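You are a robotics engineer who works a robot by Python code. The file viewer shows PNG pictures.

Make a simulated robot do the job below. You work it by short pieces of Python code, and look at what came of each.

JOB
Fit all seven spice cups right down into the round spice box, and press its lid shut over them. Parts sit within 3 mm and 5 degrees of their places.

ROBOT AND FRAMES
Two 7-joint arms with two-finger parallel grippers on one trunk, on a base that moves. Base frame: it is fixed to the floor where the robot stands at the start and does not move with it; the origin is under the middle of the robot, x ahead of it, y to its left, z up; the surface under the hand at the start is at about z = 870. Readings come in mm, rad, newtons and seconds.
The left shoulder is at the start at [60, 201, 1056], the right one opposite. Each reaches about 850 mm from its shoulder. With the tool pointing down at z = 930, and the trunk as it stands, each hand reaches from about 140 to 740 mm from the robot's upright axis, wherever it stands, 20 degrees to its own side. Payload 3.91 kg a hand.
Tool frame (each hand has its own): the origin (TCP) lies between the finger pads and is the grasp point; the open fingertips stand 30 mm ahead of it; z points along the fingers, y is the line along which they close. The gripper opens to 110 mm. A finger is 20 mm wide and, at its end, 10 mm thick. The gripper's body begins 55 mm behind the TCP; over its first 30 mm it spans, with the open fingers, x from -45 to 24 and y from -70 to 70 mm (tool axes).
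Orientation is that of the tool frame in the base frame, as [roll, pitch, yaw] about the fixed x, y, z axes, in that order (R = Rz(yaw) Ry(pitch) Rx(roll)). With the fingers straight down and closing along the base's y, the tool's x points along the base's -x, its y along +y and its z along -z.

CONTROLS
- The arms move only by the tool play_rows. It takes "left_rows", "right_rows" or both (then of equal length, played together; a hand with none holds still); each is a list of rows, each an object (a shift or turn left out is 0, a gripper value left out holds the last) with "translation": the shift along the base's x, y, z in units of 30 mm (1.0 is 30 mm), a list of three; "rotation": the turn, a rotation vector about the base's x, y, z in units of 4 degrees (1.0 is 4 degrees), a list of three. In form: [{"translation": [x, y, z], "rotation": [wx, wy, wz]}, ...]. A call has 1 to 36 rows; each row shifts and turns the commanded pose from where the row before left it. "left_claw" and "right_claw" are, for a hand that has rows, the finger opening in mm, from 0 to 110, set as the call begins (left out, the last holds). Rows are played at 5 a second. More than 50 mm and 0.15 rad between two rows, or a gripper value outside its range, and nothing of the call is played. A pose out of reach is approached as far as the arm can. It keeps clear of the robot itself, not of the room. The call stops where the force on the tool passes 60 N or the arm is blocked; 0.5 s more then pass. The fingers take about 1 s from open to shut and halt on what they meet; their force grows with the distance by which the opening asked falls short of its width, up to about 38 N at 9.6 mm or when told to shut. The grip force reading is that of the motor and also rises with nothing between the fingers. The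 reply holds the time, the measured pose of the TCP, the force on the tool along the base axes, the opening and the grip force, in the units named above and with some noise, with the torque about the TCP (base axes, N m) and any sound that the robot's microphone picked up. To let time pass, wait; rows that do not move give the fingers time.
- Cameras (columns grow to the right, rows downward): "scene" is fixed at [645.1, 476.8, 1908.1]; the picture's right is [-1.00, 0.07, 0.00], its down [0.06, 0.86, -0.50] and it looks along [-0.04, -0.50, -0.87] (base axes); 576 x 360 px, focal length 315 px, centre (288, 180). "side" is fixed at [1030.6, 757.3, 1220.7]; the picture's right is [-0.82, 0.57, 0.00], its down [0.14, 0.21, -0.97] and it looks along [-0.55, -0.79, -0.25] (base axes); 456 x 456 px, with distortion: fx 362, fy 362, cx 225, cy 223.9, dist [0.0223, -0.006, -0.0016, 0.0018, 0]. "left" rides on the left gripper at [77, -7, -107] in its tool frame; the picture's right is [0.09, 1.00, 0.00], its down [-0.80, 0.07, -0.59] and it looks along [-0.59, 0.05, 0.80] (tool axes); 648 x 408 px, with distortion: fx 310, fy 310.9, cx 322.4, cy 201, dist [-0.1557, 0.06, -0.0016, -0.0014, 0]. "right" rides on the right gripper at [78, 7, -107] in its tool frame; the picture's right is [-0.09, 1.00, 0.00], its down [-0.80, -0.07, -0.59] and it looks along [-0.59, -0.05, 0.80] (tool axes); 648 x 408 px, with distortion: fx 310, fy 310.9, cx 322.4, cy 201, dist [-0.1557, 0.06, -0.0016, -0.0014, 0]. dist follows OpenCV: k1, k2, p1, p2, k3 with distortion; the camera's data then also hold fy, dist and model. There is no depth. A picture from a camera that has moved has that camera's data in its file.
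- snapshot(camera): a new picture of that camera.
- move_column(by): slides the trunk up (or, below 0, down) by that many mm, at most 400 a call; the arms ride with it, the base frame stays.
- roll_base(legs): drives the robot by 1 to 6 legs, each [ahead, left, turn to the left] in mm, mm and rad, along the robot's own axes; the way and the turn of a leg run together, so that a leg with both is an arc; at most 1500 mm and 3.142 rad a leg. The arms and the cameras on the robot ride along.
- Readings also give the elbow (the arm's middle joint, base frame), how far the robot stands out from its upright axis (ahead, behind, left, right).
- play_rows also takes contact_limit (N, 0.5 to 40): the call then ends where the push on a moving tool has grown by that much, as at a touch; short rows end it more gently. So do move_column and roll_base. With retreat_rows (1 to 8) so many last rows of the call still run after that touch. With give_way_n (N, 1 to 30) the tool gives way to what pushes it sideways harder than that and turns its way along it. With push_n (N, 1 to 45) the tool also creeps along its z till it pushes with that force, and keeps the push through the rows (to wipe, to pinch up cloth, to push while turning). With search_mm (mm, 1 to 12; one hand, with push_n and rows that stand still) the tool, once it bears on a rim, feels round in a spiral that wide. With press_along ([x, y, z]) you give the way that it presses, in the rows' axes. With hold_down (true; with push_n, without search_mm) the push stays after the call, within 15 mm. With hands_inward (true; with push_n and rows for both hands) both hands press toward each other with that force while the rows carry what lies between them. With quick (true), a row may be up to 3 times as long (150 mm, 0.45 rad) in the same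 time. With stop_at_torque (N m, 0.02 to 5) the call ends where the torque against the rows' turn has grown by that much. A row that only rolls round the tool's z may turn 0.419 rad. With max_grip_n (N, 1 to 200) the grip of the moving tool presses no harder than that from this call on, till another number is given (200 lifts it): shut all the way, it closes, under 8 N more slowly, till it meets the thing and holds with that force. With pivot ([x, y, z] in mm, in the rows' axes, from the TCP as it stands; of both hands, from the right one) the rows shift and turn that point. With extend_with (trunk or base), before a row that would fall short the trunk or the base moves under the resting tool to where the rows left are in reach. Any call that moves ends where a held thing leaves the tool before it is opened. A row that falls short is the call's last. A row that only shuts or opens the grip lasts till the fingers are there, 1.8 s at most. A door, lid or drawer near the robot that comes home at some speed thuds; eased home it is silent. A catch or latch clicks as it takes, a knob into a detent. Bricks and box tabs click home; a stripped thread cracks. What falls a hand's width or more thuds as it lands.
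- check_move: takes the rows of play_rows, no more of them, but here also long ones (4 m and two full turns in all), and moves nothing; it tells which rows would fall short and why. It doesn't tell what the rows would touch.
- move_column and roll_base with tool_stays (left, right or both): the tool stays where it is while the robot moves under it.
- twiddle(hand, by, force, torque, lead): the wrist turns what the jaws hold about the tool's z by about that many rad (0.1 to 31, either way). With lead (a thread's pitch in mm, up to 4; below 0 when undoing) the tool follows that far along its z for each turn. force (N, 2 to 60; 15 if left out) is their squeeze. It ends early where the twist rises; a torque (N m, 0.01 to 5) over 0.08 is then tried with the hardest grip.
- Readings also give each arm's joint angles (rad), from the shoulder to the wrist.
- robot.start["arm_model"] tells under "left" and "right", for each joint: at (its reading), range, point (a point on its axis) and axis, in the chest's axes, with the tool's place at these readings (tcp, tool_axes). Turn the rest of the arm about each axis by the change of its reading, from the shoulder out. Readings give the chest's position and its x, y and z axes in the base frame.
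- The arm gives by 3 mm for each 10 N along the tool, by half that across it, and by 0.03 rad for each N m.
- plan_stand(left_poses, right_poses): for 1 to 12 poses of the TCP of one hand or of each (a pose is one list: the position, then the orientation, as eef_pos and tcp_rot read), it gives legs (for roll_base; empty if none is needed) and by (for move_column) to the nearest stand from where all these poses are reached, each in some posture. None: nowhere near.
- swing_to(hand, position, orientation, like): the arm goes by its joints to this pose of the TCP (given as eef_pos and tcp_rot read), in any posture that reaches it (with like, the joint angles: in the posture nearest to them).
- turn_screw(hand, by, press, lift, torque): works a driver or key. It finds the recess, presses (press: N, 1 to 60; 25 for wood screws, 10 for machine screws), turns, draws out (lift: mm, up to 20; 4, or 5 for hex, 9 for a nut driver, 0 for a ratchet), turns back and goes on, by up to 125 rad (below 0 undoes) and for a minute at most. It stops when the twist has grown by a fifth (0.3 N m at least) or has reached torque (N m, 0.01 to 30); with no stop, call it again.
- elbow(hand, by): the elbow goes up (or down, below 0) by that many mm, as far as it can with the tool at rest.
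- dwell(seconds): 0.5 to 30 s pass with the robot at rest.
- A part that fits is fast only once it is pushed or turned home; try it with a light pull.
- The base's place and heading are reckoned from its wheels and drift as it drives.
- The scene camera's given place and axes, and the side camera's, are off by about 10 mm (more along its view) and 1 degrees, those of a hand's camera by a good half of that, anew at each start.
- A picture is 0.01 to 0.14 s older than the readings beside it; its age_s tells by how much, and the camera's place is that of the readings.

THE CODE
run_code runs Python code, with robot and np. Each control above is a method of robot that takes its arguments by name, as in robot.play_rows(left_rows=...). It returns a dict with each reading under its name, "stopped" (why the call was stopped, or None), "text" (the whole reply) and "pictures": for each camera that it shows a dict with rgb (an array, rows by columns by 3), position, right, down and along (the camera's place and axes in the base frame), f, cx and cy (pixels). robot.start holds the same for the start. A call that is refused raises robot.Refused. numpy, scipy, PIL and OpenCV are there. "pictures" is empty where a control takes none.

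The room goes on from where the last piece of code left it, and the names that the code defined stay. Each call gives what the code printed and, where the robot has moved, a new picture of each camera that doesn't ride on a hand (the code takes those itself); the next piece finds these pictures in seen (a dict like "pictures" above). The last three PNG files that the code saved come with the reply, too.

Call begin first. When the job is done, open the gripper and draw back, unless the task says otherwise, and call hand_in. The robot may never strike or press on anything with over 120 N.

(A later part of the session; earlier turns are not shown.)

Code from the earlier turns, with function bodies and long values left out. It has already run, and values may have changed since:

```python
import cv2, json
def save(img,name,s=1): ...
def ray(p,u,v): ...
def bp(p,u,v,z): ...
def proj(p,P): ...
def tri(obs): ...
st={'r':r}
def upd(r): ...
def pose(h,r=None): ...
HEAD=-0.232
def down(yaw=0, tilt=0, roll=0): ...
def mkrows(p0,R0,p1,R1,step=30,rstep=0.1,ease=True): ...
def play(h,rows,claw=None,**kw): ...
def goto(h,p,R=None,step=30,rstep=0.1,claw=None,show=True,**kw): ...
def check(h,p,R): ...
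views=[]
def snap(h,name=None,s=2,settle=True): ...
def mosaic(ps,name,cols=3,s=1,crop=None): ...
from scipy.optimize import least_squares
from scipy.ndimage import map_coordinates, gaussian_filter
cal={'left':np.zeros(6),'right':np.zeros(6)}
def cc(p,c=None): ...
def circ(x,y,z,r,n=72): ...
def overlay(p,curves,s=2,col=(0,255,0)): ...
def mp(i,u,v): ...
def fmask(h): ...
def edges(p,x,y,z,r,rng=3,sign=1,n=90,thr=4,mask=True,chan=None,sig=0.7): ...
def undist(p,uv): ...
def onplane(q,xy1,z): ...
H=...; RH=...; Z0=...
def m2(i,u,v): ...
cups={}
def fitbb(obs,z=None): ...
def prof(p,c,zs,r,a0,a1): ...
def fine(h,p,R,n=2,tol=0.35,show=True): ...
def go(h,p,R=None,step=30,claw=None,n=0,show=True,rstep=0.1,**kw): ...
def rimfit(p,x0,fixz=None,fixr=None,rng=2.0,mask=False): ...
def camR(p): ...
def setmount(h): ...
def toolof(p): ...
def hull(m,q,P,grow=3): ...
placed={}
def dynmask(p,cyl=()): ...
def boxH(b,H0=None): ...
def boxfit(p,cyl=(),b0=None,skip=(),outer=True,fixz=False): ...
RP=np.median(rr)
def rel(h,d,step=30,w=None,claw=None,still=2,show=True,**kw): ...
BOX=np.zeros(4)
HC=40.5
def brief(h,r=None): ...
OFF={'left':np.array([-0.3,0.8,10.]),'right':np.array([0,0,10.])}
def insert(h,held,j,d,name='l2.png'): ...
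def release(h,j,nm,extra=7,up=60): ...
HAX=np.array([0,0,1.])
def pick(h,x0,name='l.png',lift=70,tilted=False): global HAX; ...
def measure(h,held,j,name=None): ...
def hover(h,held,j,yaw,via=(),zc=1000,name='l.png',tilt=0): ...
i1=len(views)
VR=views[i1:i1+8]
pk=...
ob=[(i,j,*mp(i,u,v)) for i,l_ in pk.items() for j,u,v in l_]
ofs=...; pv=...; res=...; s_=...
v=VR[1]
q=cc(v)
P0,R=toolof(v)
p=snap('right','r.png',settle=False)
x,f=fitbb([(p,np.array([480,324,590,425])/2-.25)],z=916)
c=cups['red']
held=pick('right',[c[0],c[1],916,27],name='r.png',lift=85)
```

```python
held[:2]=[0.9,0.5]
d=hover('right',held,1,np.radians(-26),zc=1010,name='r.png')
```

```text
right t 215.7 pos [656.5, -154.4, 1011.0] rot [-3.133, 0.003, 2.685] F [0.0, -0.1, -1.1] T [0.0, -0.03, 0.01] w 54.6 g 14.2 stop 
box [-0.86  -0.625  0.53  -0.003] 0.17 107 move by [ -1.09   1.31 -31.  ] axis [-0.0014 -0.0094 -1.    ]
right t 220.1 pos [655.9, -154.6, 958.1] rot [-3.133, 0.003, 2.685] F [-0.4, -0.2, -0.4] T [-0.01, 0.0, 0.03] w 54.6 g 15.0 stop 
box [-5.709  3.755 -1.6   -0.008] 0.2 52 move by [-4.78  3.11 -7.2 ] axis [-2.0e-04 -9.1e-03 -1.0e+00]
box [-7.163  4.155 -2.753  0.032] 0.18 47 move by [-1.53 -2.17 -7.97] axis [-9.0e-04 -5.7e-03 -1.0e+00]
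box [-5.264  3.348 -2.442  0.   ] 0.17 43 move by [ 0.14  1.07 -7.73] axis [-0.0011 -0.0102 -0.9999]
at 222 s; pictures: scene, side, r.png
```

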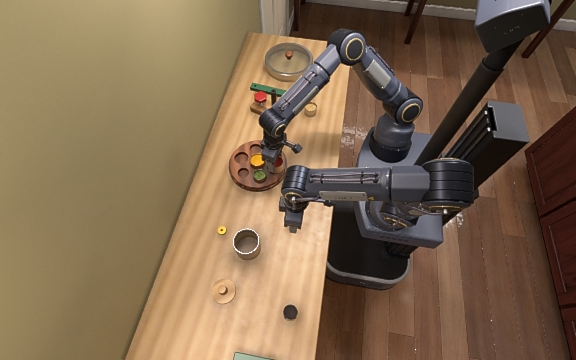

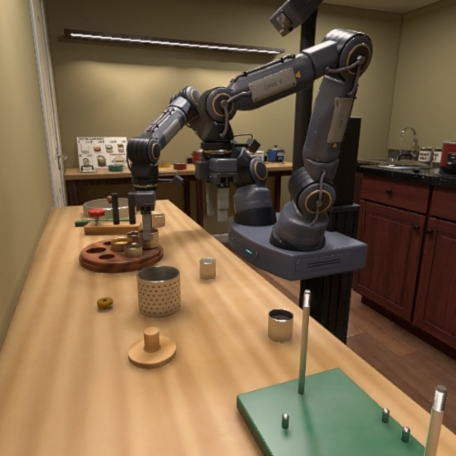

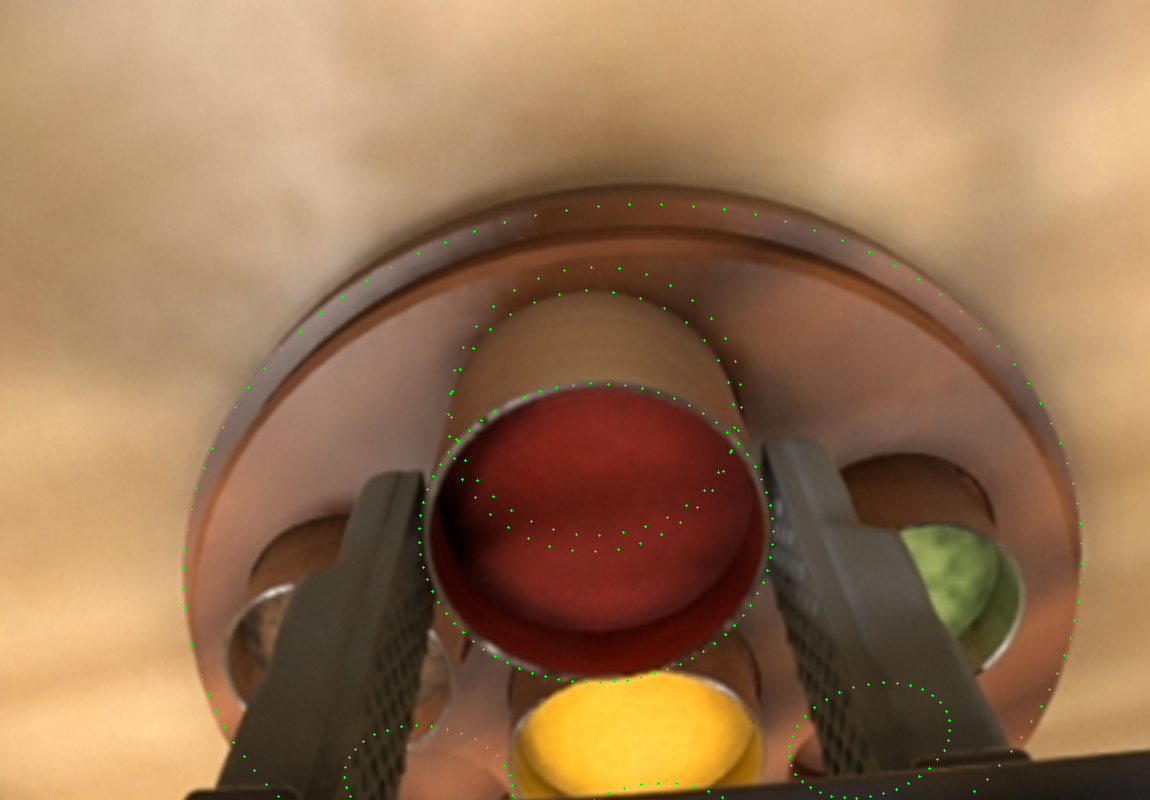

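```python
rel('right',[0,0,6]); rel('right',[5.6,-0.8,0])
p=snap('right',settle=False); save(p['rgb'][0:270,130:520],'r.png',3)
import matplotlib; matplotlib.use('Agg'); import matplotlib.pyplot as plt
sv=dict(placed)
fig,ax=plt.subplots(2,1,figsize=(12,11))
prs=[]
def nearprof(v,b):
    q=cc(v); c=boxH(b)[0]; d=q['position'][:2]-c; a0=np.arctan2(d[1],d[0]); g=v['rgb'].astype(float).mean(2)
    rs=np.arange(95,122,0.1); a=a0+np.linspace(-.25,.25,41); out=[]
    for r_ in rs:
        uv=proj(q,np.c_[c[0]+r_*np.cos(a),c[1]+r_*np.sin(a),np.full(41,Z0+b[2])]); out.append(map_coordinates(g,uv.T[::-1],order=3).mean())
    return rs,np.array(out),np.linalg.norm(d),q['position'][2]-Z0-b[2]
for i in (0,2,5,6):
    placed.clear(); b,e,n_=boxfit(views[i]); prs.append((i,)+nearprof(views[i],b))
placed.update({0:'y',2:'g'})
for i in (i1-3,i1-2,i1-1):
    v=views[i]; P0,R=toolof(v); b,e,n_=boxfit(v,[np.r_[P0+R.apply([-2.1,1,10.2]),24]]); print(b,n_); prs.append((i,)+nearprof(v,b))
placed.clear(); placed.update(sv)
for i,rs,f,rc,zc in prs:
    k=0 if i<10 else 1
    ax[k].plot(rs,f,label=f'{i} rc {rc:.0f} zc {zc:.0f}')
for a in ax: a.legend(); a.grid(); a.set_xticks(range(95,123))
plt.savefig('m.png')
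```

```text
right t 222.2 pos [651.3, -153.4, 964.9] rot [-3.134, 0.003, 2.685] F [-0.7, 0.5, -1.3] T [-0.01, 0.0, 0.01] w 54.6 g 14.2 stop 
right t 222.9 pos [656.0, -153.7, 963.8] rot [-3.133, 0.001, 2.684] F [-0.5, -0.5, -1.2] T [0.01, -0.04, -0.01] w 54.6 g 14.6 stop 
Traceback (most recent call last):
  File "code32", line 4, in <module>
    import matplotlib; matplotlib.use('Agg'); import matplotlib.pyplot as plt
    ^^^^^^^^^^^^^^^^^
ModuleNotFoundError: No module named 'matplotlib'
at 223 s; pictures: scene, side, r.png
```

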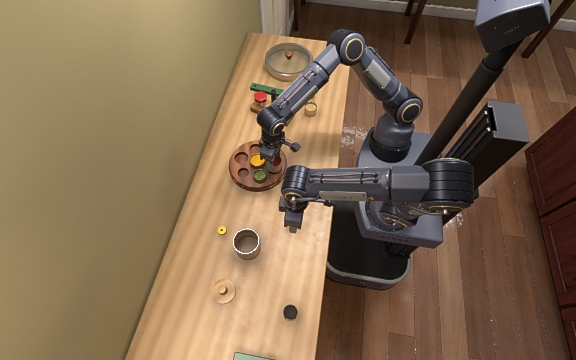

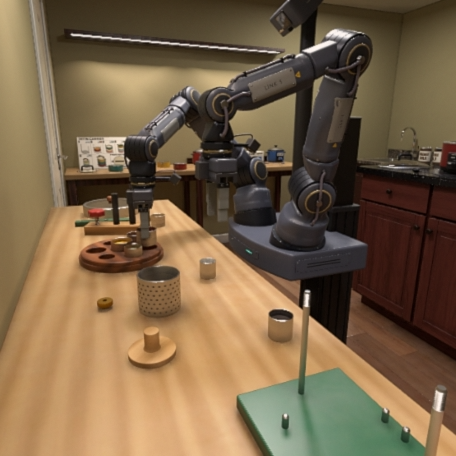

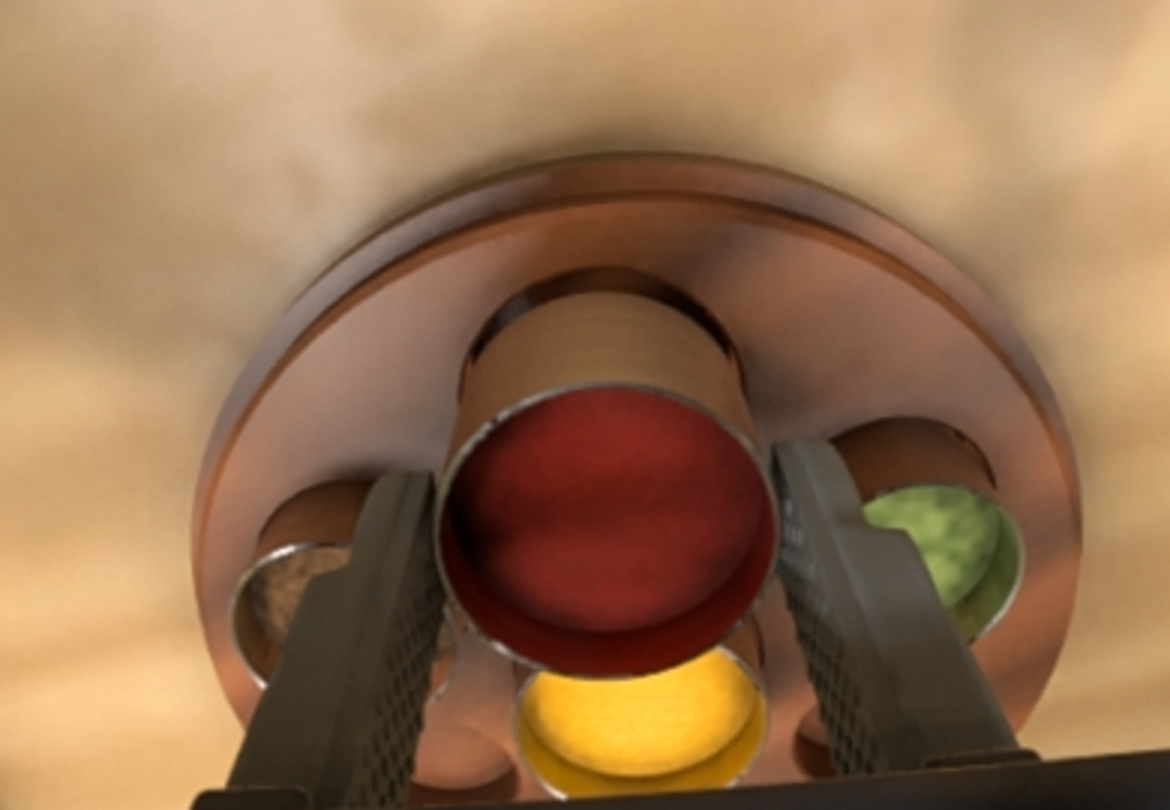

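```python
sv=dict(placed); prs=[]
def nearprof(v,b):
    q=cc(v); c=boxH(b)[0]; d=q['position'][:2]-c; a0=np.arctan2(d[1],d[0]); g=v['rgb'].astype(float).mean(2)
    rs=np.arange(95,122,0.1); a=a0+np.linspace(-.25,.25,41); out=[]
    for r_ in rs:
        uv=proj(q,np.c_[c[0]+r_*np.cos(a),c[1]+r_*np.sin(a),np.full(41,Z0+b[2])]); out.append(map_coordinates(g,uv.T[::-1],order=1).mean())
    return rs,np.array(out),np.linalg.norm(d),q['position'][2]-Z0-b[2]
try:
    for i in (0,2,5,6):
        placed.clear(); b,e,n_=boxfit(views[i]); prs.append((i,)+nearprof(views[i],b))
    placed.update({0:'y',2:'g'})
    for i in (i1-3,i1-2,i1-1):
        v=views[i]; P0,R=toolof(v); b,e,n_=boxfit(v,[np.r_[P0+R.apply([-2.1,1,10.2]),24]]); print(b,n_); prs.append((i,)+nearprof(v,b))
finally:
    placed.clear(); placed.update(sv)
im=np.full((1000,1400,3),255,np.uint8)
for r_ in range(95,123):
    cv2.line(im,((r_-95)*50,0),((r_-95)*50,1000),(220,220,220),1); cv2.putText(im,str(r_),((r_-95)*50,995),0,0.5,(0,0,0))
cols=[(255,0,0),(0,160,0),(0,0,255),(0,0,0)]*2
for k,(i,rs,f,rc,zc) in enumerate(prs):
    y0=480 if i<10 else 960
    cv2.polylines(im,[np.c_[(rs-95)*50,y0-f*2].astype(np.int32)],False,cols[k],2)
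    cv2.putText(im,f'{i} rc {rc:.0f} zc {zc:.0f}',(20,y0-20-22*(k%4)),0,0.6,cols[k],2)
save(im,'m.png')
```

```text
[-1.24720047  0.45266725  1.08577561  0.00188908] 265
[-0.42645052  0.23016292 -0.39457074 -0.00167759] 139
[-8.92630557e-01  8.28449748e-01 -7.52953596e-01  2.69203194e-04] 87
at 223 s; pictures: m.png
```

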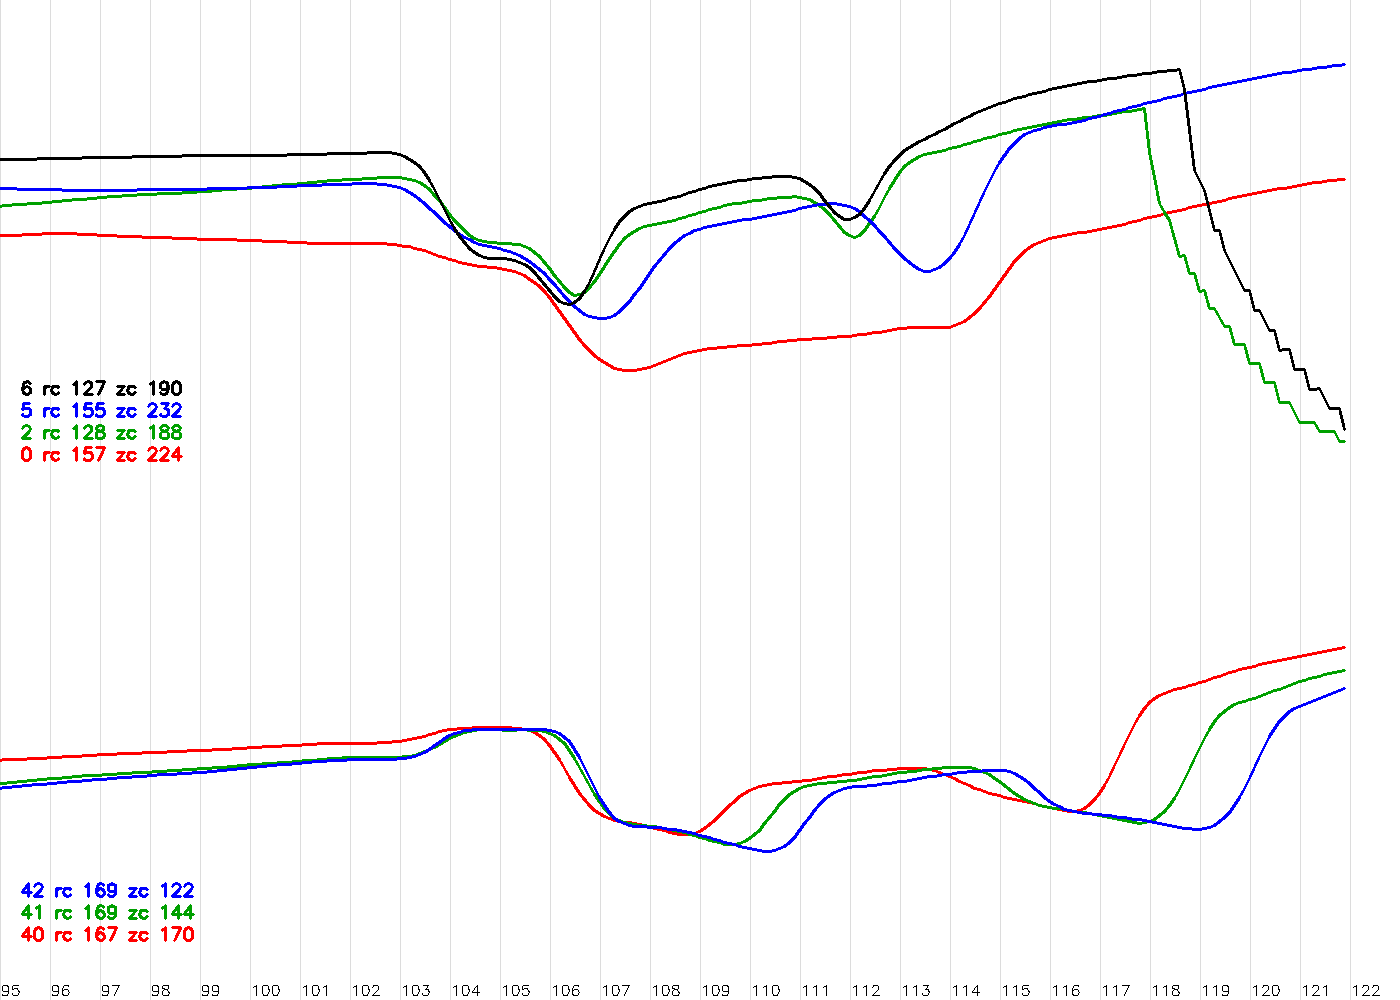

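```python
def dynmask(p,cyl=(),extra=None):
    m=np.ones((408,648),np.uint8); q=cc(p); P0,R=toolof(p); w=p['w']
    for s in (-1,1):
        hull(m,q,P0+R.apply([[x,s*y,z] for x in(-14,9) for y,z in ((w/2-1,31),(w/2+10,31),(w/2-1,-50),(w/2+22,-50),(w/2+18,0))]))
    poly=[(0,240),(110,244),(330,262),(648,272),(648,408),(0,408)] if p['hand']=='left' else [(0,268),(130,266),(330,258),(560,238),(648,236),(648,408),(0,408)]
    cv2.fillPoly(m,[np.array(poly,np.int32)],0)
    for x,y,z,r,hh in cyl: hull(m,q,np.vstack([circ(x,y,z,r,24),circ(x,y,z-hh,r,24)]),2)
    return m
RINGS=[(105.7,2.2,-1,0.15,9),(105.8,11.3,1,0.2,9),(110.5,24,1,0.06,9),(110.5,11.8,1,-0.35,0.0),(105.7,2.0,1,-9,-0.62)]
def boxfit(p,cyl=(),b0=None,skip=(),rngs=(4,2.5,1.5,1.5),m=None,holes=True):
    b=np.zeros(4) if b0 is None else np.array(b0,float); q=cc(p)
    cyl=[tuple(c)+(HC,) if len(c)==4 else c for c in cyl]+[(*boxH(b)[j],Z0+25,RH[j]+0.5,25) for j in placed]
    if m is None: m=dynmask(p,cyl)
    for it,rng in enumerate(rngs):
        Hh=boxH(b); E=[]
        for j in range(7):
            if j in skip or j in placed or not holes: continue
            e=edges(p,*Hh[j],Z0+b[2],RH[j],rng,1,thr=5,mask=m)
            if len(e): E.append((j,undist(p,e),RH[j],0))
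        for k,(r_,dp,sg,s0,s1) in enumerate(RINGS):
            if it==0 and k<2: continue
            e=edges(p,*Hh[0],Z0+b[2]-dp,r_,rng,sg,n=240,thr=4 if k<2 else 8,mask=m,chan=[0,1,0])
            if len(e):
                xy=undist(p,e); X=onplane(q,xy,Z0-dp)[:,:2]; s=-((X-Hh[0])*(X-q['position'][:2])).sum(1)/r_/(q['position'][2]-Z0+dp); kk=(s>s0)&(s<s1)
                if kk.sum(): E.append((0,xy[kk],r_,dp))
        def res(b):
            Hh=boxH(b)
            return np.r_[np.concatenate([np.linalg.norm(onplane(q,xy,Z0+b[2]-dp)[:,:2]-Hh[j],axis=1)-r for j,xy,r,dp in E]),b[2]*0.5,(b[3]-BOX[3])*300]
        s=least_squares(res,b,loss='soft_l1',f_scale=0.3); b=s.x
    boxfit.info=[(j,dp,len(xy),round(float(np.median(np.linalg.norm(onplane(q,xy,Z0+b[2]-dp)[:,:2]-boxH(b)[j],axis=1)-r)),2)) for j,xy,r,dp in E]
    return b,np.median(np.abs(s.fun)),len(s.fun)
def measure(h,held,j,name=None):
    p=snap(h,settle=False); P0,R=toolof(p)
    rim=P0+R.apply(held[:3]); bot=P0+R.apply(np.array(held[:3])+HAX*HC)
    b,e,n_=boxfit(p,[np.r_[rim,held[3]]],b0=BOX)
    Hh=boxH(b); d=np.r_[Hh[j]-bot[:2],Z0+b[2]-bot[2]]
    print('box',b.round(3),round(e,2),n_,'move by',d.round(2),'axis',R.apply(HAX).round(4))
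    if name: save(overlay(p,[circ(*hh,Z0+b[2],r_,36) for k,(hh,r_) in enumerate(zip(Hh,RH)) if k not in placed]+[circ(*rim,held[3]),circ(*bot,held[3],36),circ(*Hh[0],Z0+b[2]-2.2,105.7,120),circ(*Hh[0],Z0+b[2]-24,110.5,120)],3)[0:800,400:1550],name)
    assert np.abs(b[:3]-BOX[:3]).max()<4.5,'box fit doubtful'
    return d
d=measure('right',held,1,'r.png'); print(boxfit.info)
```

```text
box [-0.824 -0.209  1.283 -0.   ] 0.08 178 move by [  0.32  -0.04 -10.58] axis [-4.0e-04 -8.5e-03 -1.0e+00]
[(1, 0, 37, -0.05), (3, 0, 6, 0.17), (5, 0, 4, 0.2), (0, 2.2, 34, -0.02), (0, 11.3, 15, -0.01), (0, 24, 43, 0.03), (0, 11.8, 31, -0.01), (0, 2.0, 6, 0.14)]
at 223 s; pictures: r.png
```

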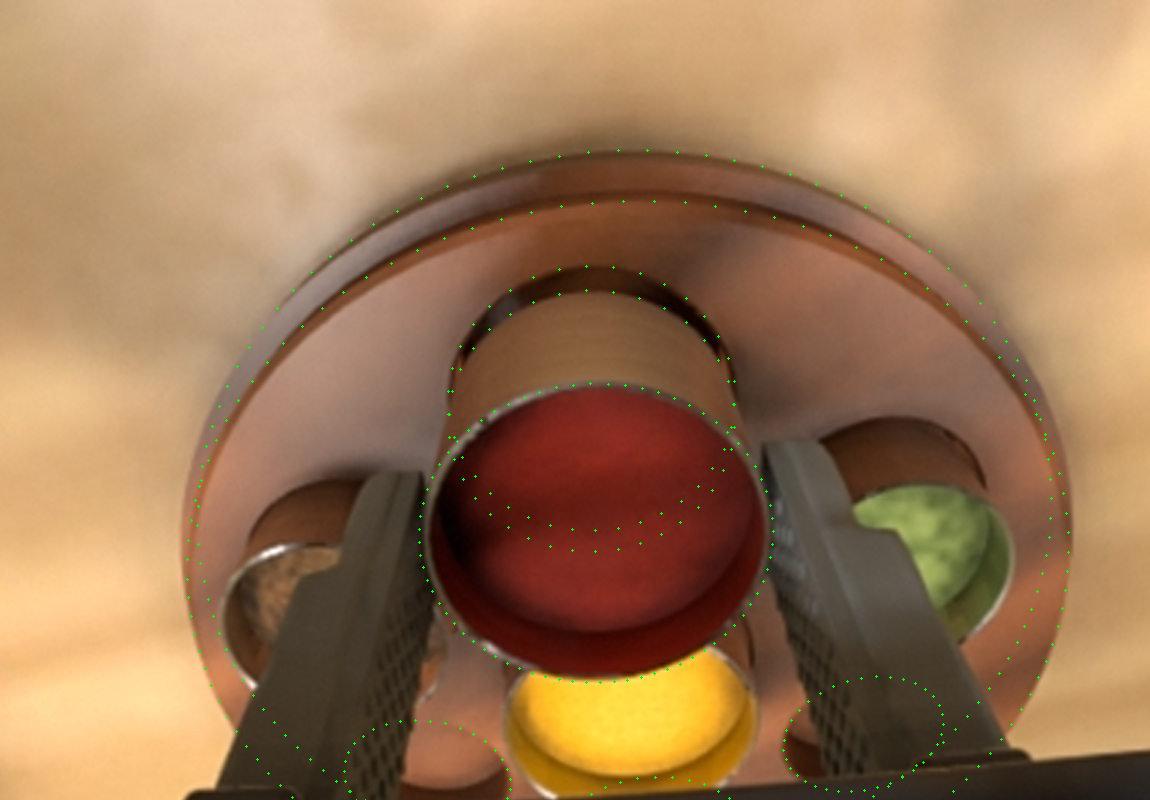

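```python
rel('right',[0,0,-7],step=3,contact_limit=4)
d=measure('right',held,1)
if np.linalg.norm(d[:2])<0.8: d=insert('right',held,1,d,'r.png')
```

```text
right t 224.5 pos [656.7, -153.9, 954.6] rot [-3.134, 0.003, 2.685] F [0.1, 1.7, -0.4] T [-0.01, 0.0, -0.02] w 54.6 g 14.0 stop 
box [-0.091  1.042  0.751  0.   ] 0.07 169 move by [-0.23 -1.05 -3.17] axis [-8.0e-04 -8.1e-03 -1.0e+00]
at 225 s; pictures: scene, side
```

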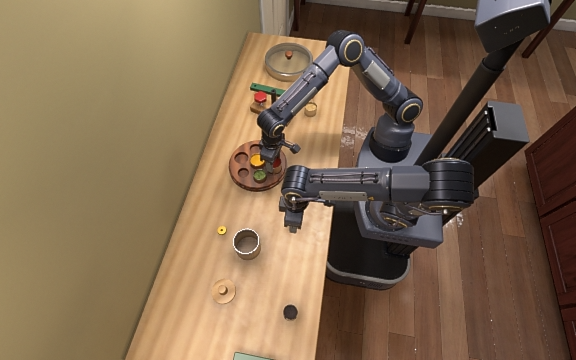

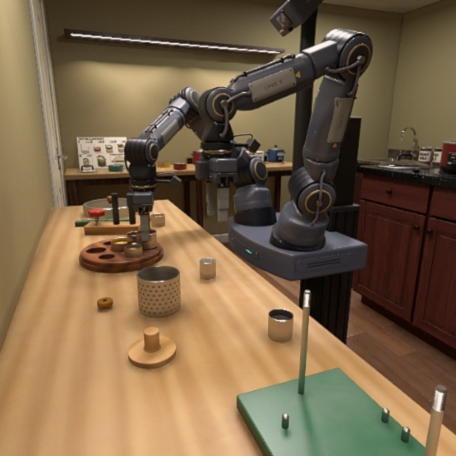

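```python
rel('right',[-0.1,-0.7,0])
d=measure('right',held,1)
if np.linalg.norm(d[:2])<0.8: d=insert('right',held,1,d,'r.png')
```

```text
right t 225.2 pos [656.8, -154.4, 954.6] rot [-3.134, 0.003, 2.685] F [0.7, 0.1, -0.5] T [0.0, 0.0, -0.02] w 54.6 g 14.2 stop 
box [-1.565  0.435  0.259 -0.   ] 0.06 175 move by [-0.26 -0.67 -3.17] axis [-0.0015 -0.0095 -1.    ]
right t 227.6 pos [655.7, -154.8, 943.9] rot [-3.134, 0.003, 2.684] F [0.6, -0.4, -0.9] T [0.01, -0.01, -0.04] w 54.6 g 14.6 stop 
right t 230.4 pos [657.2, -154.4, 935.7] rot [-3.133, 0.003, 2.685] F [0.1, -0.4, 0.5] T [0.05, 0.0, 0.01] w 54.6 g 14.1 stop stopped in row 11 (right hand): the force on the tool changed by as much as was asked; the
box [-1.404  1.334  0.512 -0.   ] 0.05 147 move by [ 0.3   0.73 17.06] axis [-0.0017 -0.0079 -1.    ]
at 230 s; pictures: scene, side, r.png
```

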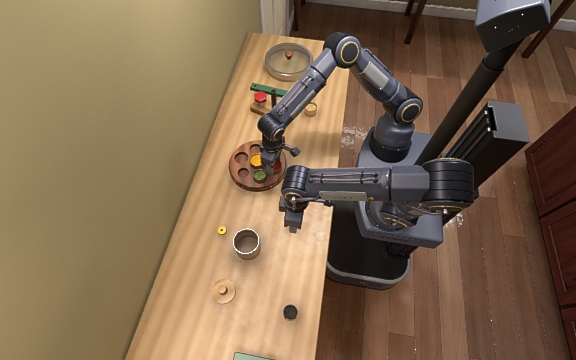

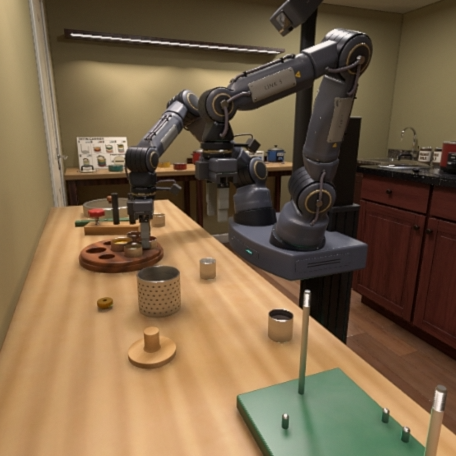

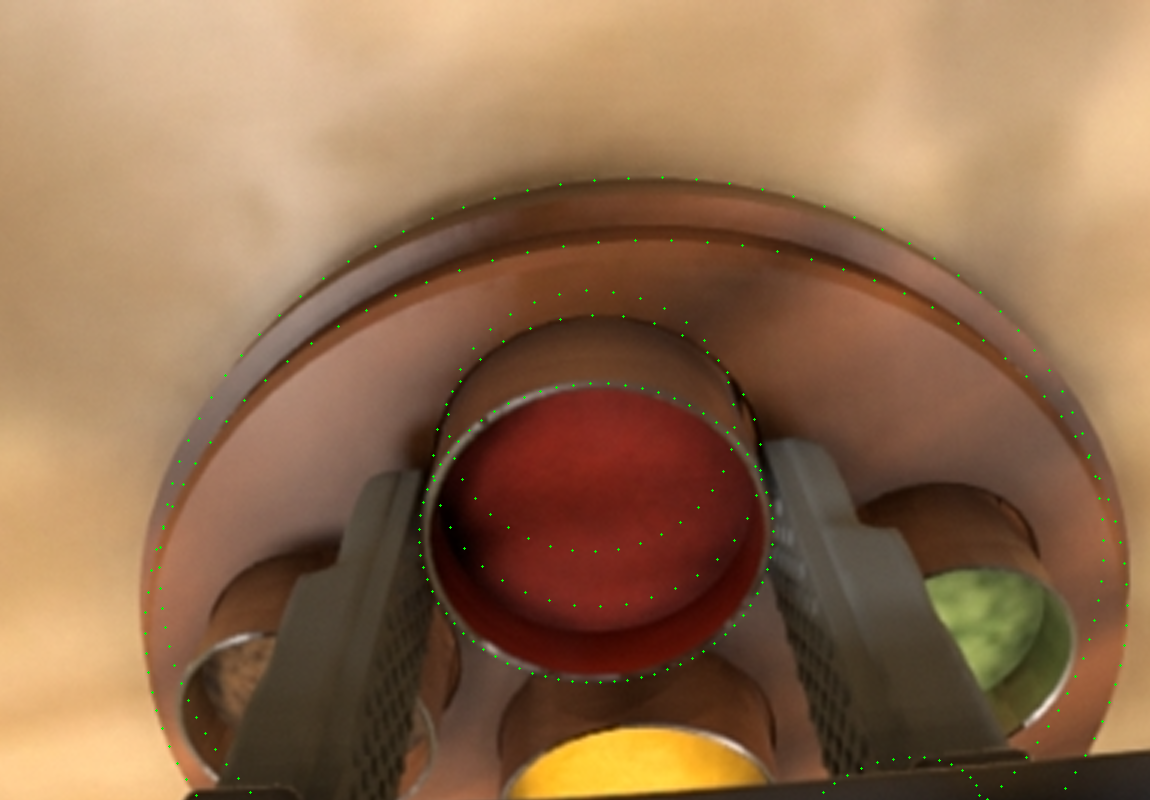

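```python
release('right',1,'red',extra=6,up=90)
p=snap('right','r0.png',settle=False)
c=cups['sesame']
go('right',[500,-330,1040],down(HEAD),step=35,claw=74)
go('right',[c[0]-2,c[1],1030],down(HEAD),step=30)
go('right',[c[0]-2,c[1],965],down(HEAD),step=15,contact_limit=8)
p=snap('right',settle=False); x,e,n_=rimfit(p,[c[0]-1,c[1],916,25.5],fixz=916,rng=5); print(x,e,n_)
save(overlay(p,[circ(*x)],2),'r.png')
```

```text
right t 232.3 pos [657.4, -154.6, 935.8] rot [-3.14, -0.001, 2.685] F [0.2, -0.6, 0.6] T [0.01, 0.01, 0.01] w 60.6 g 0.1 stop 
right t 235.7 pos [655.4, -153.7, 1026.8] rot [-3.14, -0.001, 2.685] F [-0.1, 0.0, 0.4] T [0.02, -0.01, -0.01] w 60.6 g 0.0 stop 
right t 238.0 pos [501.0, -331.5, 1039.3] rot [3.138, 0.002, 2.913] F [-0.5, 0.5, -0.1] T [-0.02, 0.01, 0.03] w 73.7 g 0.0 stop 
right t 239.9 pos [487.2, -440.3, 1030.7] rot [-3.136, 0.002, 2.903] F [0.2, -0.6, 0.2] T [0.04, 0.0, 0.01] w 73.7 g 0.0 stop 
right t 243.1 pos [488.1, -439.1, 964.8] rot [-3.14, 0.0, 2.909] F [0.0, 0.4, 0.1] T [-0.01, -0.05, 0.03] w 73.7 g 0.0 stop 
[ 489.57098704 -441.98978853  916.00001327   25.0082068 ] 0.15998052407680596 111
at 243 s; pictures: scene, side, r0.png, r.png
```

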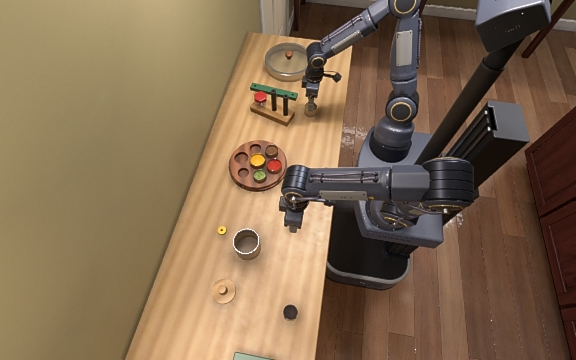

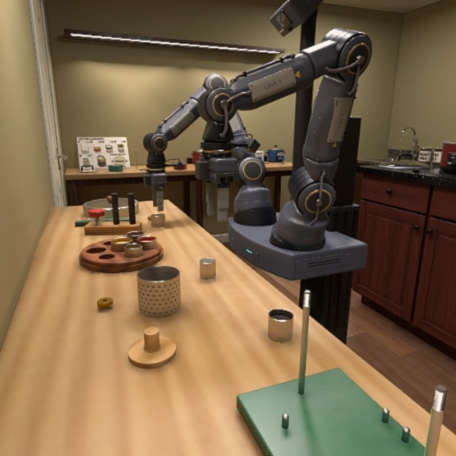

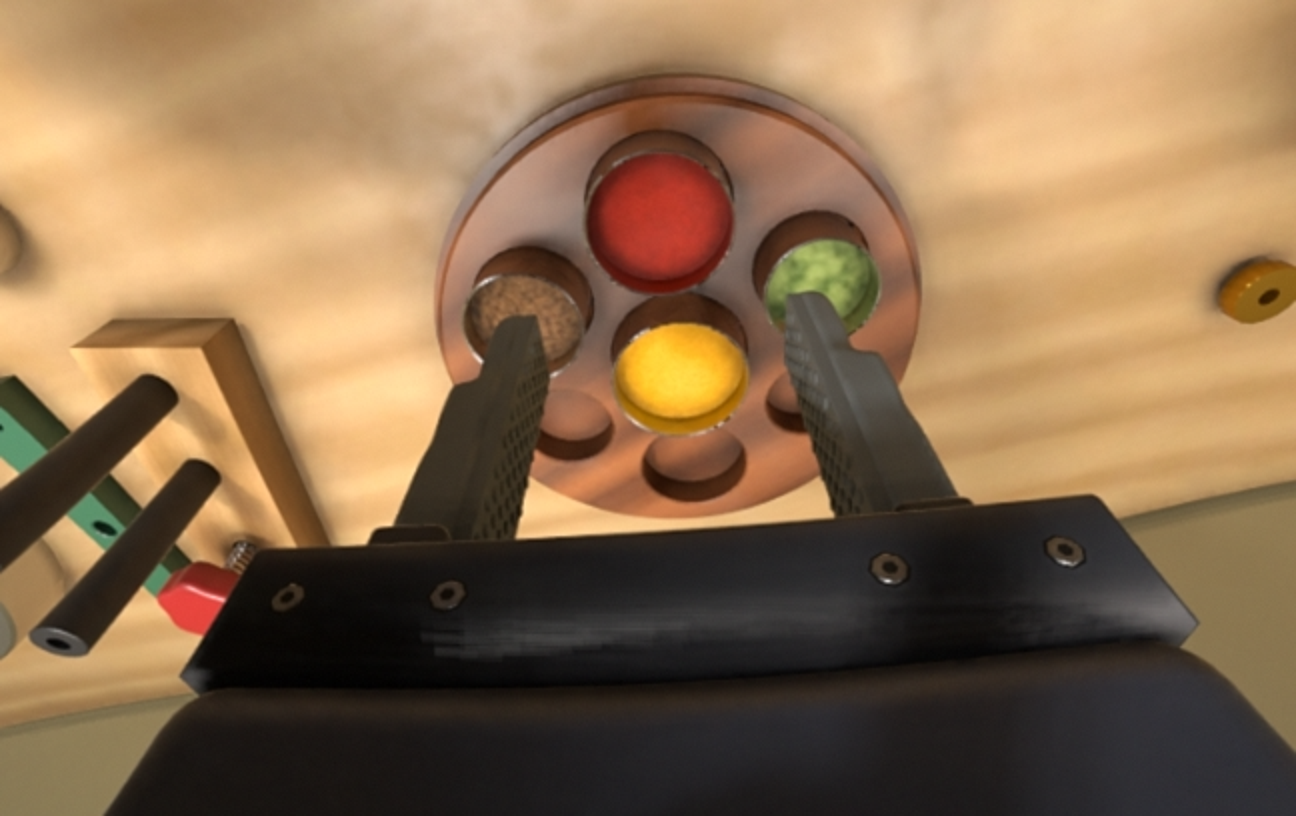

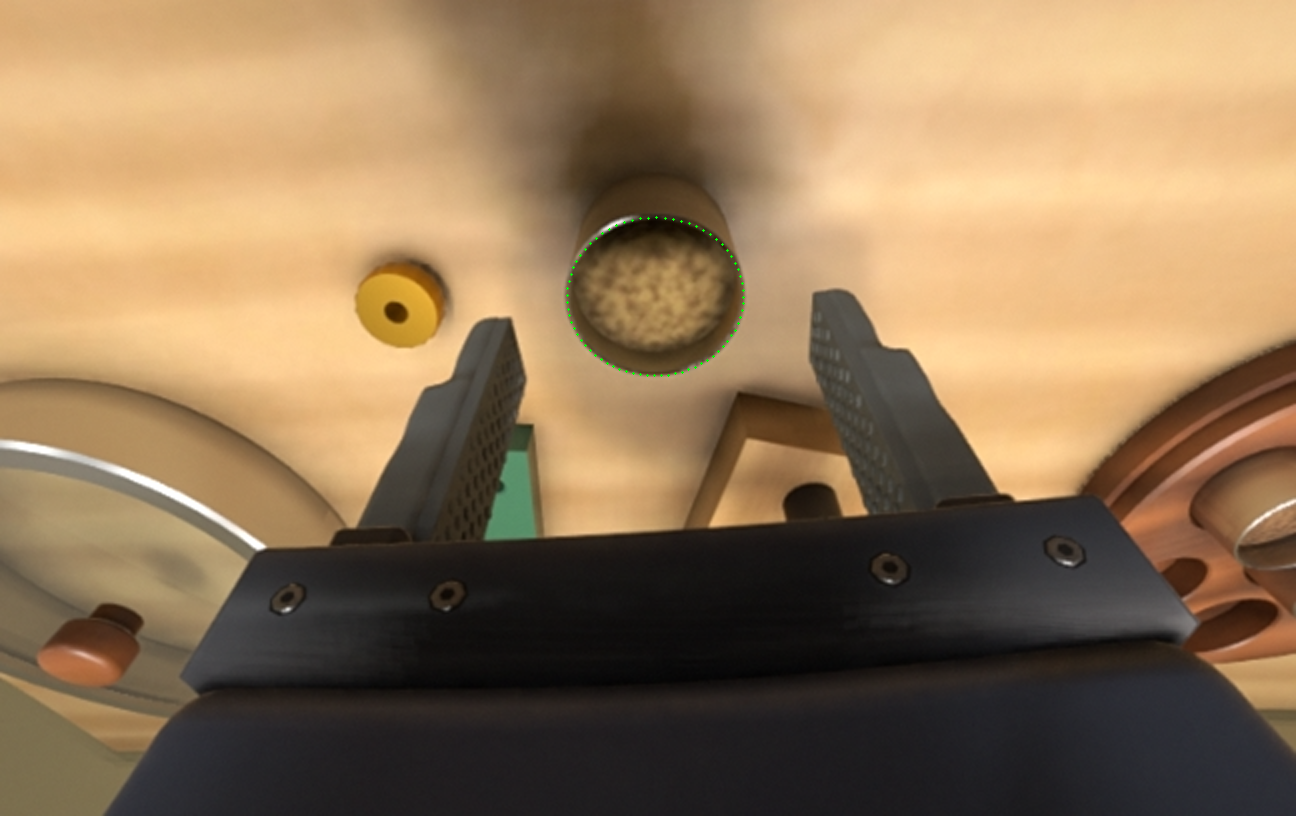

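```python
held=pick('right',[489.6,-442,916,25.5],name='r0.png',lift=100)
print(check('right',[778,-208,1000],down(np.radians(-24))))
assert abs(st['r']['right_width']-51)<1.2
d=hover('right',held,4,np.radians(-24),via=[([510,-290,1025],HEAD),([640,-220,1005],-0.35)],zc=998,name='r.png'); print(boxfit.info)
```

```text
cup [ 489.57 -442.01  916.     25.  ] 0.16 110 d [  2.2  -2.4 -38.9]
right t 246.1 pos [491.6, -441.6, 926.7] rot [-3.14, 0.0, 2.909] F [-0.4, 0.2, 0.7] T [0.01, 0.05, -0.02] w 73.7 g 0.0 stop 
cup [ 490.19 -441.48  916.23   24.88] 0.15 104 d [-0.5 -0.1  0. ]
right t 249.5 pos [490.4, -441.6, 925.7] rot [-3.139, -0.006, 2.911] F [-0.8, -0.6, 0.4] T [0.0, 0.01, -0.02] w 51.6 g 14.6 stop 
cup [ 489.42 -442.18  917.28   24.86] 0.14 105 d [-0.4  0.5  0. ]
held [ 0.34  0.65 10.   25.5 ]
right t 252.0 pos [491.5, -442.1, 1025.5] rot [-3.139, -0.006, 2.911] F [0.1, -0.3, -1.5] T [0.03, -0.02, 0.02] w 51.6 g 15.0 stop 
held after lift [ 1.    0.64 10.01] 25.32
every row is in reach
right t 258.1 pos [779.0, -208.2, 998.1] rot [3.136, -0.004, 2.722] F [-0.3, -0.4, -0.4] T [0.0, 0.02, -0.03] w 51.6 g 14.6 stop 
box [ 2.791 -0.128  0.455  0.006] 0.32 224 move by [  2.13  -0.21 -30.11] axis [-0.0014  0.008  -1.    ]
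right t 262.3 pos [781.2, -209.5, 959.0] rot [3.136, -0.006, 2.722] F [0.0, -0.4, -0.7] T [-0.01, 0.0, 0.02] w 51.6 g 14.5 stop 
box [1.991 0.749 1.409 0.003] 0.22 248 move by [-0.01  0.85 -5.36] axis [ 4.0e-04  8.2e-03 -1.0e+00]
box [2.229e+00 1.463e+00 3.230e-01 2.000e-03] 0.21 247 move by [-0.11 -0.33 -5.22] axis [-0.0029  0.0057 -1.    ]
[(3, 0, 61, -0.17), (4, 0, 37, 0.1), (5, 0, 75, 0.2), (0, 2.0, 72, 0.16)]
at 263 s; pictures: scene, side, r0.png, r.png
```

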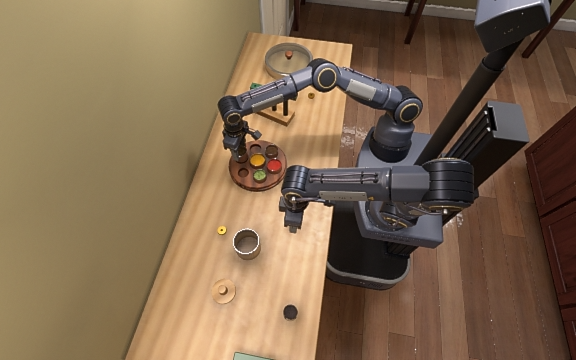

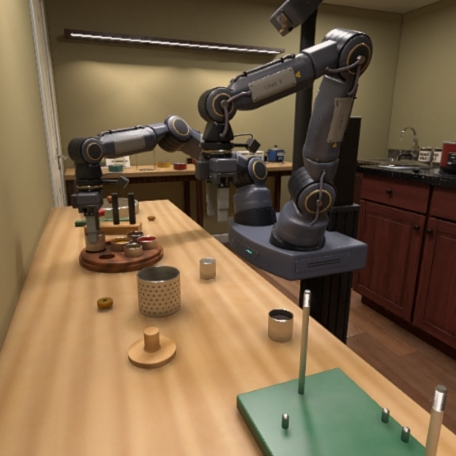

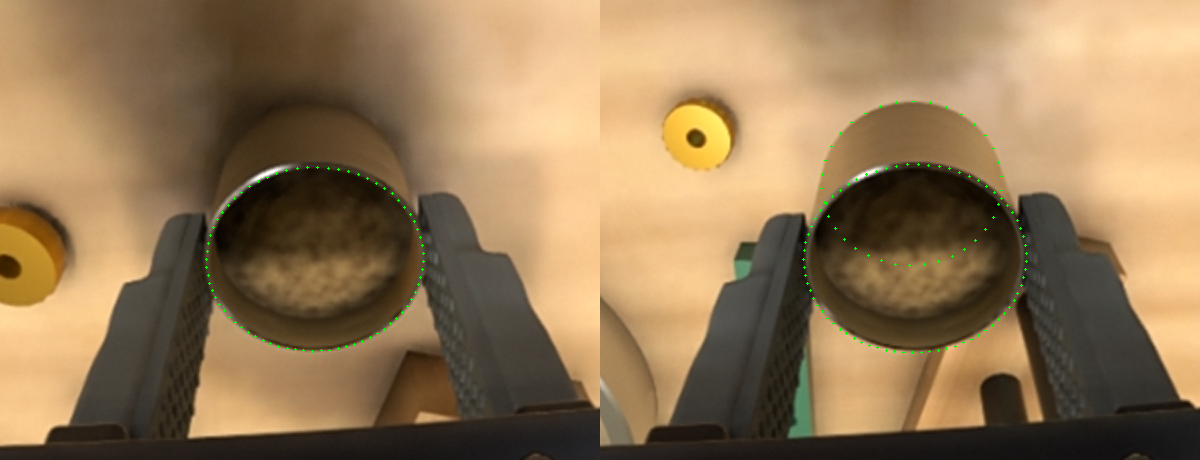

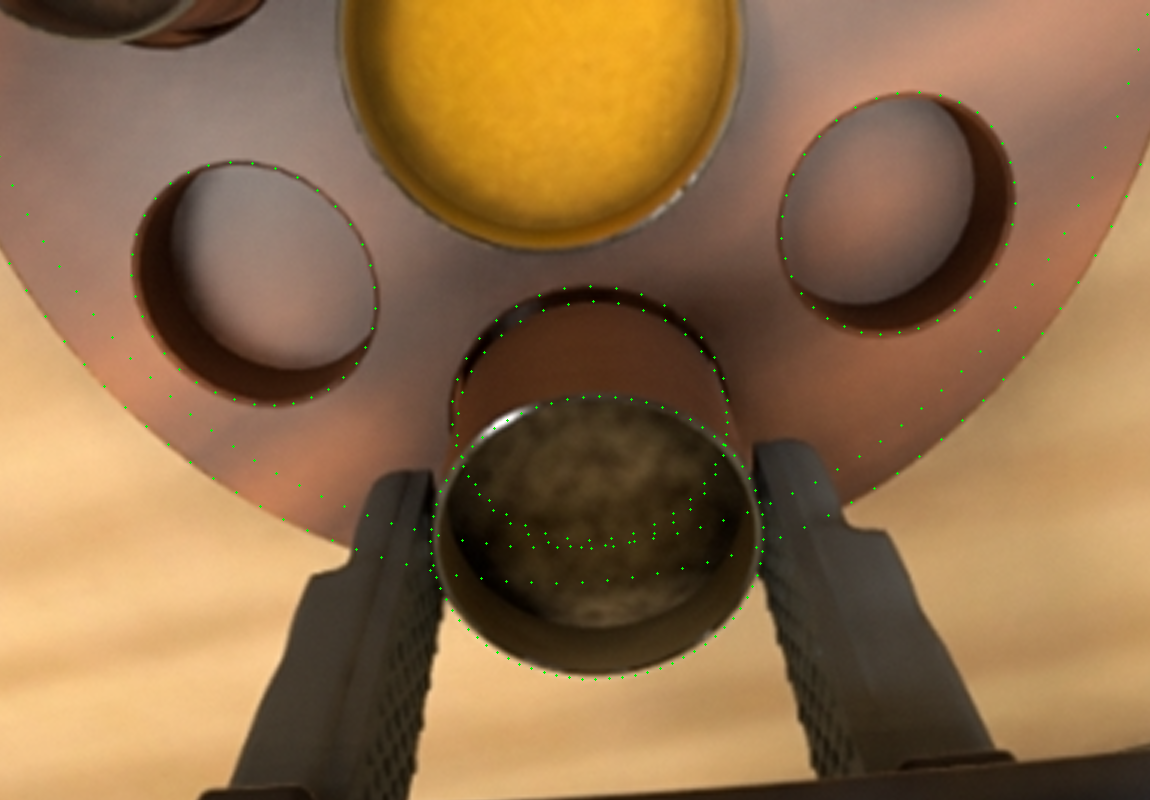

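```python
d=insert('right',held,4,d,'r.png')
```

```text
right t 265.4 pos [780.7, -207.8, 941.7] rot [3.136, -0.004, 2.722] F [-0.4, 0.1, -1.5] T [-0.04, -0.05, -0.09] w 51.6 g 14.7 stop 
right t 268.1 pos [780.6, -208.4, 934.8] rot [3.136, -0.006, 2.722] F [0.4, 0.1, 0.6] T [0.01, 0.01, 0.03] w 51.6 g 15.1 stop stopped in row 11 (right hand): the force on the tool changed by as much as was asked; the
box [2.796e+00 8.250e-01 8.770e-01 1.000e-03] 0.19 222 move by [ 0.24  0.02 17.5 ] axis [-0.0028  0.0076 -1.    ]
at 268 s; pictures: scene, side, r.png
```

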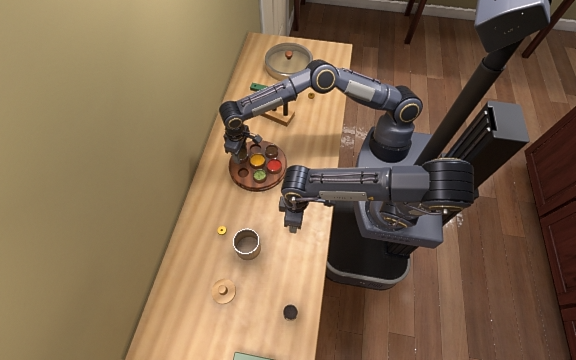

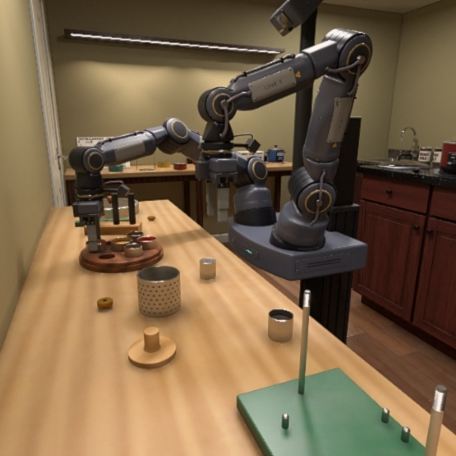

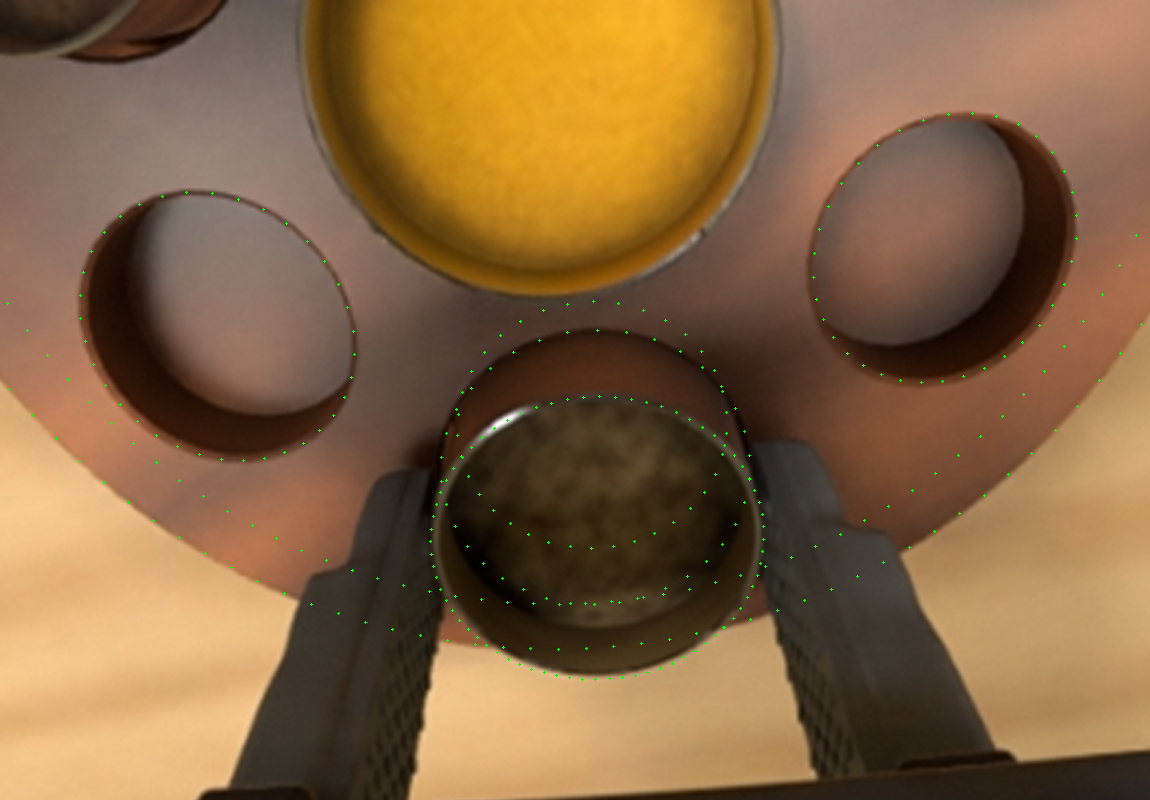

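```python
release('right',4,'sesame',up=70)
go('right',[640,-250,1100],down(HEAD),step=35,claw=110)
go('right',[480,-690,1100],down(-0.7),step=40)
pl0=snap('right','r.png',settle=False)
c=cups['black']
go('left',[c[0],c[1],1040],down(HEAD),step=35,claw=66)
go('left',[c[0],c[1],965],down(HEAD),step=20)
held=pick('left',[c[0]+.5,c[1]+.5,916,21],name='l0.png',lift=100)
```

```text
right t 269.6 pos [781.0, -207.0, 935.6] rot [3.14, -0.009, 2.722] F [-0.8, 0.6, -0.8] T [-0.02, 0.04, 0.01] w 58.5 g 0.1 stop 
right t 272.8 pos [780.8, -207.2, 1006.1] rot [3.14, -0.007, 2.722] F [0.6, 0.7, 0.2] T [0.01, 0.03, -0.01] w 58.5 g 0.0 stop 
right t 274.7 pos [639.7, -250.6, 1098.0] rot [3.138, 0.006, 2.909] F [-0.2, 1.0, 0.7] T [0.0, 0.01, -0.02] w 109.7 g 0.0 stop 
right t 278.7 pos [479.8, -689.8, 1101.5] rot [3.141, 0.0, 2.446] F [0.4, 0.3, -0.2] T [-0.02, 0.02, -0.01] w 109.7 g 0.0 stop 
left t 281.0 pos [627.8, 357.8, 1040.9] rot [-3.14, 0.002, 2.911] F [0.3, 0.3, -0.2] T [0.04, 0.0, -0.03] w 65.5 g 0.0 stop 
left t 282.7 pos [628.5, 359.5, 964.9] rot [-3.142, 0.001, 2.911] F [1.0, 0.8, -0.1] T [0.04, 0.01, 0.04] w 65.5 g 0.0 stop 
cup [627.83 358.81 916.    20.51] 0.18 106 d [ -1.2  -1.7 -37.5]
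left t 285.0 pos [626.5, 357.4, 927.6] rot [-3.142, 0.002, 2.911] F [-0.5, -0.4, -0.4] T [0.01, -0.01, 0.05] w 65.5 g 0.1 stop 
cup [628.57 357.99 918.17  20.28] 0.15 107 d [-0.3  0.3  0. ]
left t 288.2 pos [626.2, 357.3, 927.9] rot [-3.14, -0.003, 2.912] F [1.2, -0.1, 2.0] T [0.02, -0.03, -0.07] w 41.8 g 13.1 stop 
cup [625.58 358.38 916.9   20.17] 0.16 103 d [-0.3  0.3  0. ]
held [ 0.08  0.98 10.   21.  ]
left t 290.7 pos [627.9, 357.0, 1026.4] rot [-3.14, -0.003, 2.912] F [-0.5, -0.5, -0.5] T [0.01, 0.03, 0.01] w 41.8 g 12.7 stop 
held after lift [ 0.21  0.93 10.  ] 20.34
at 291 s; pictures: scene, side, r.png, l0.png
```

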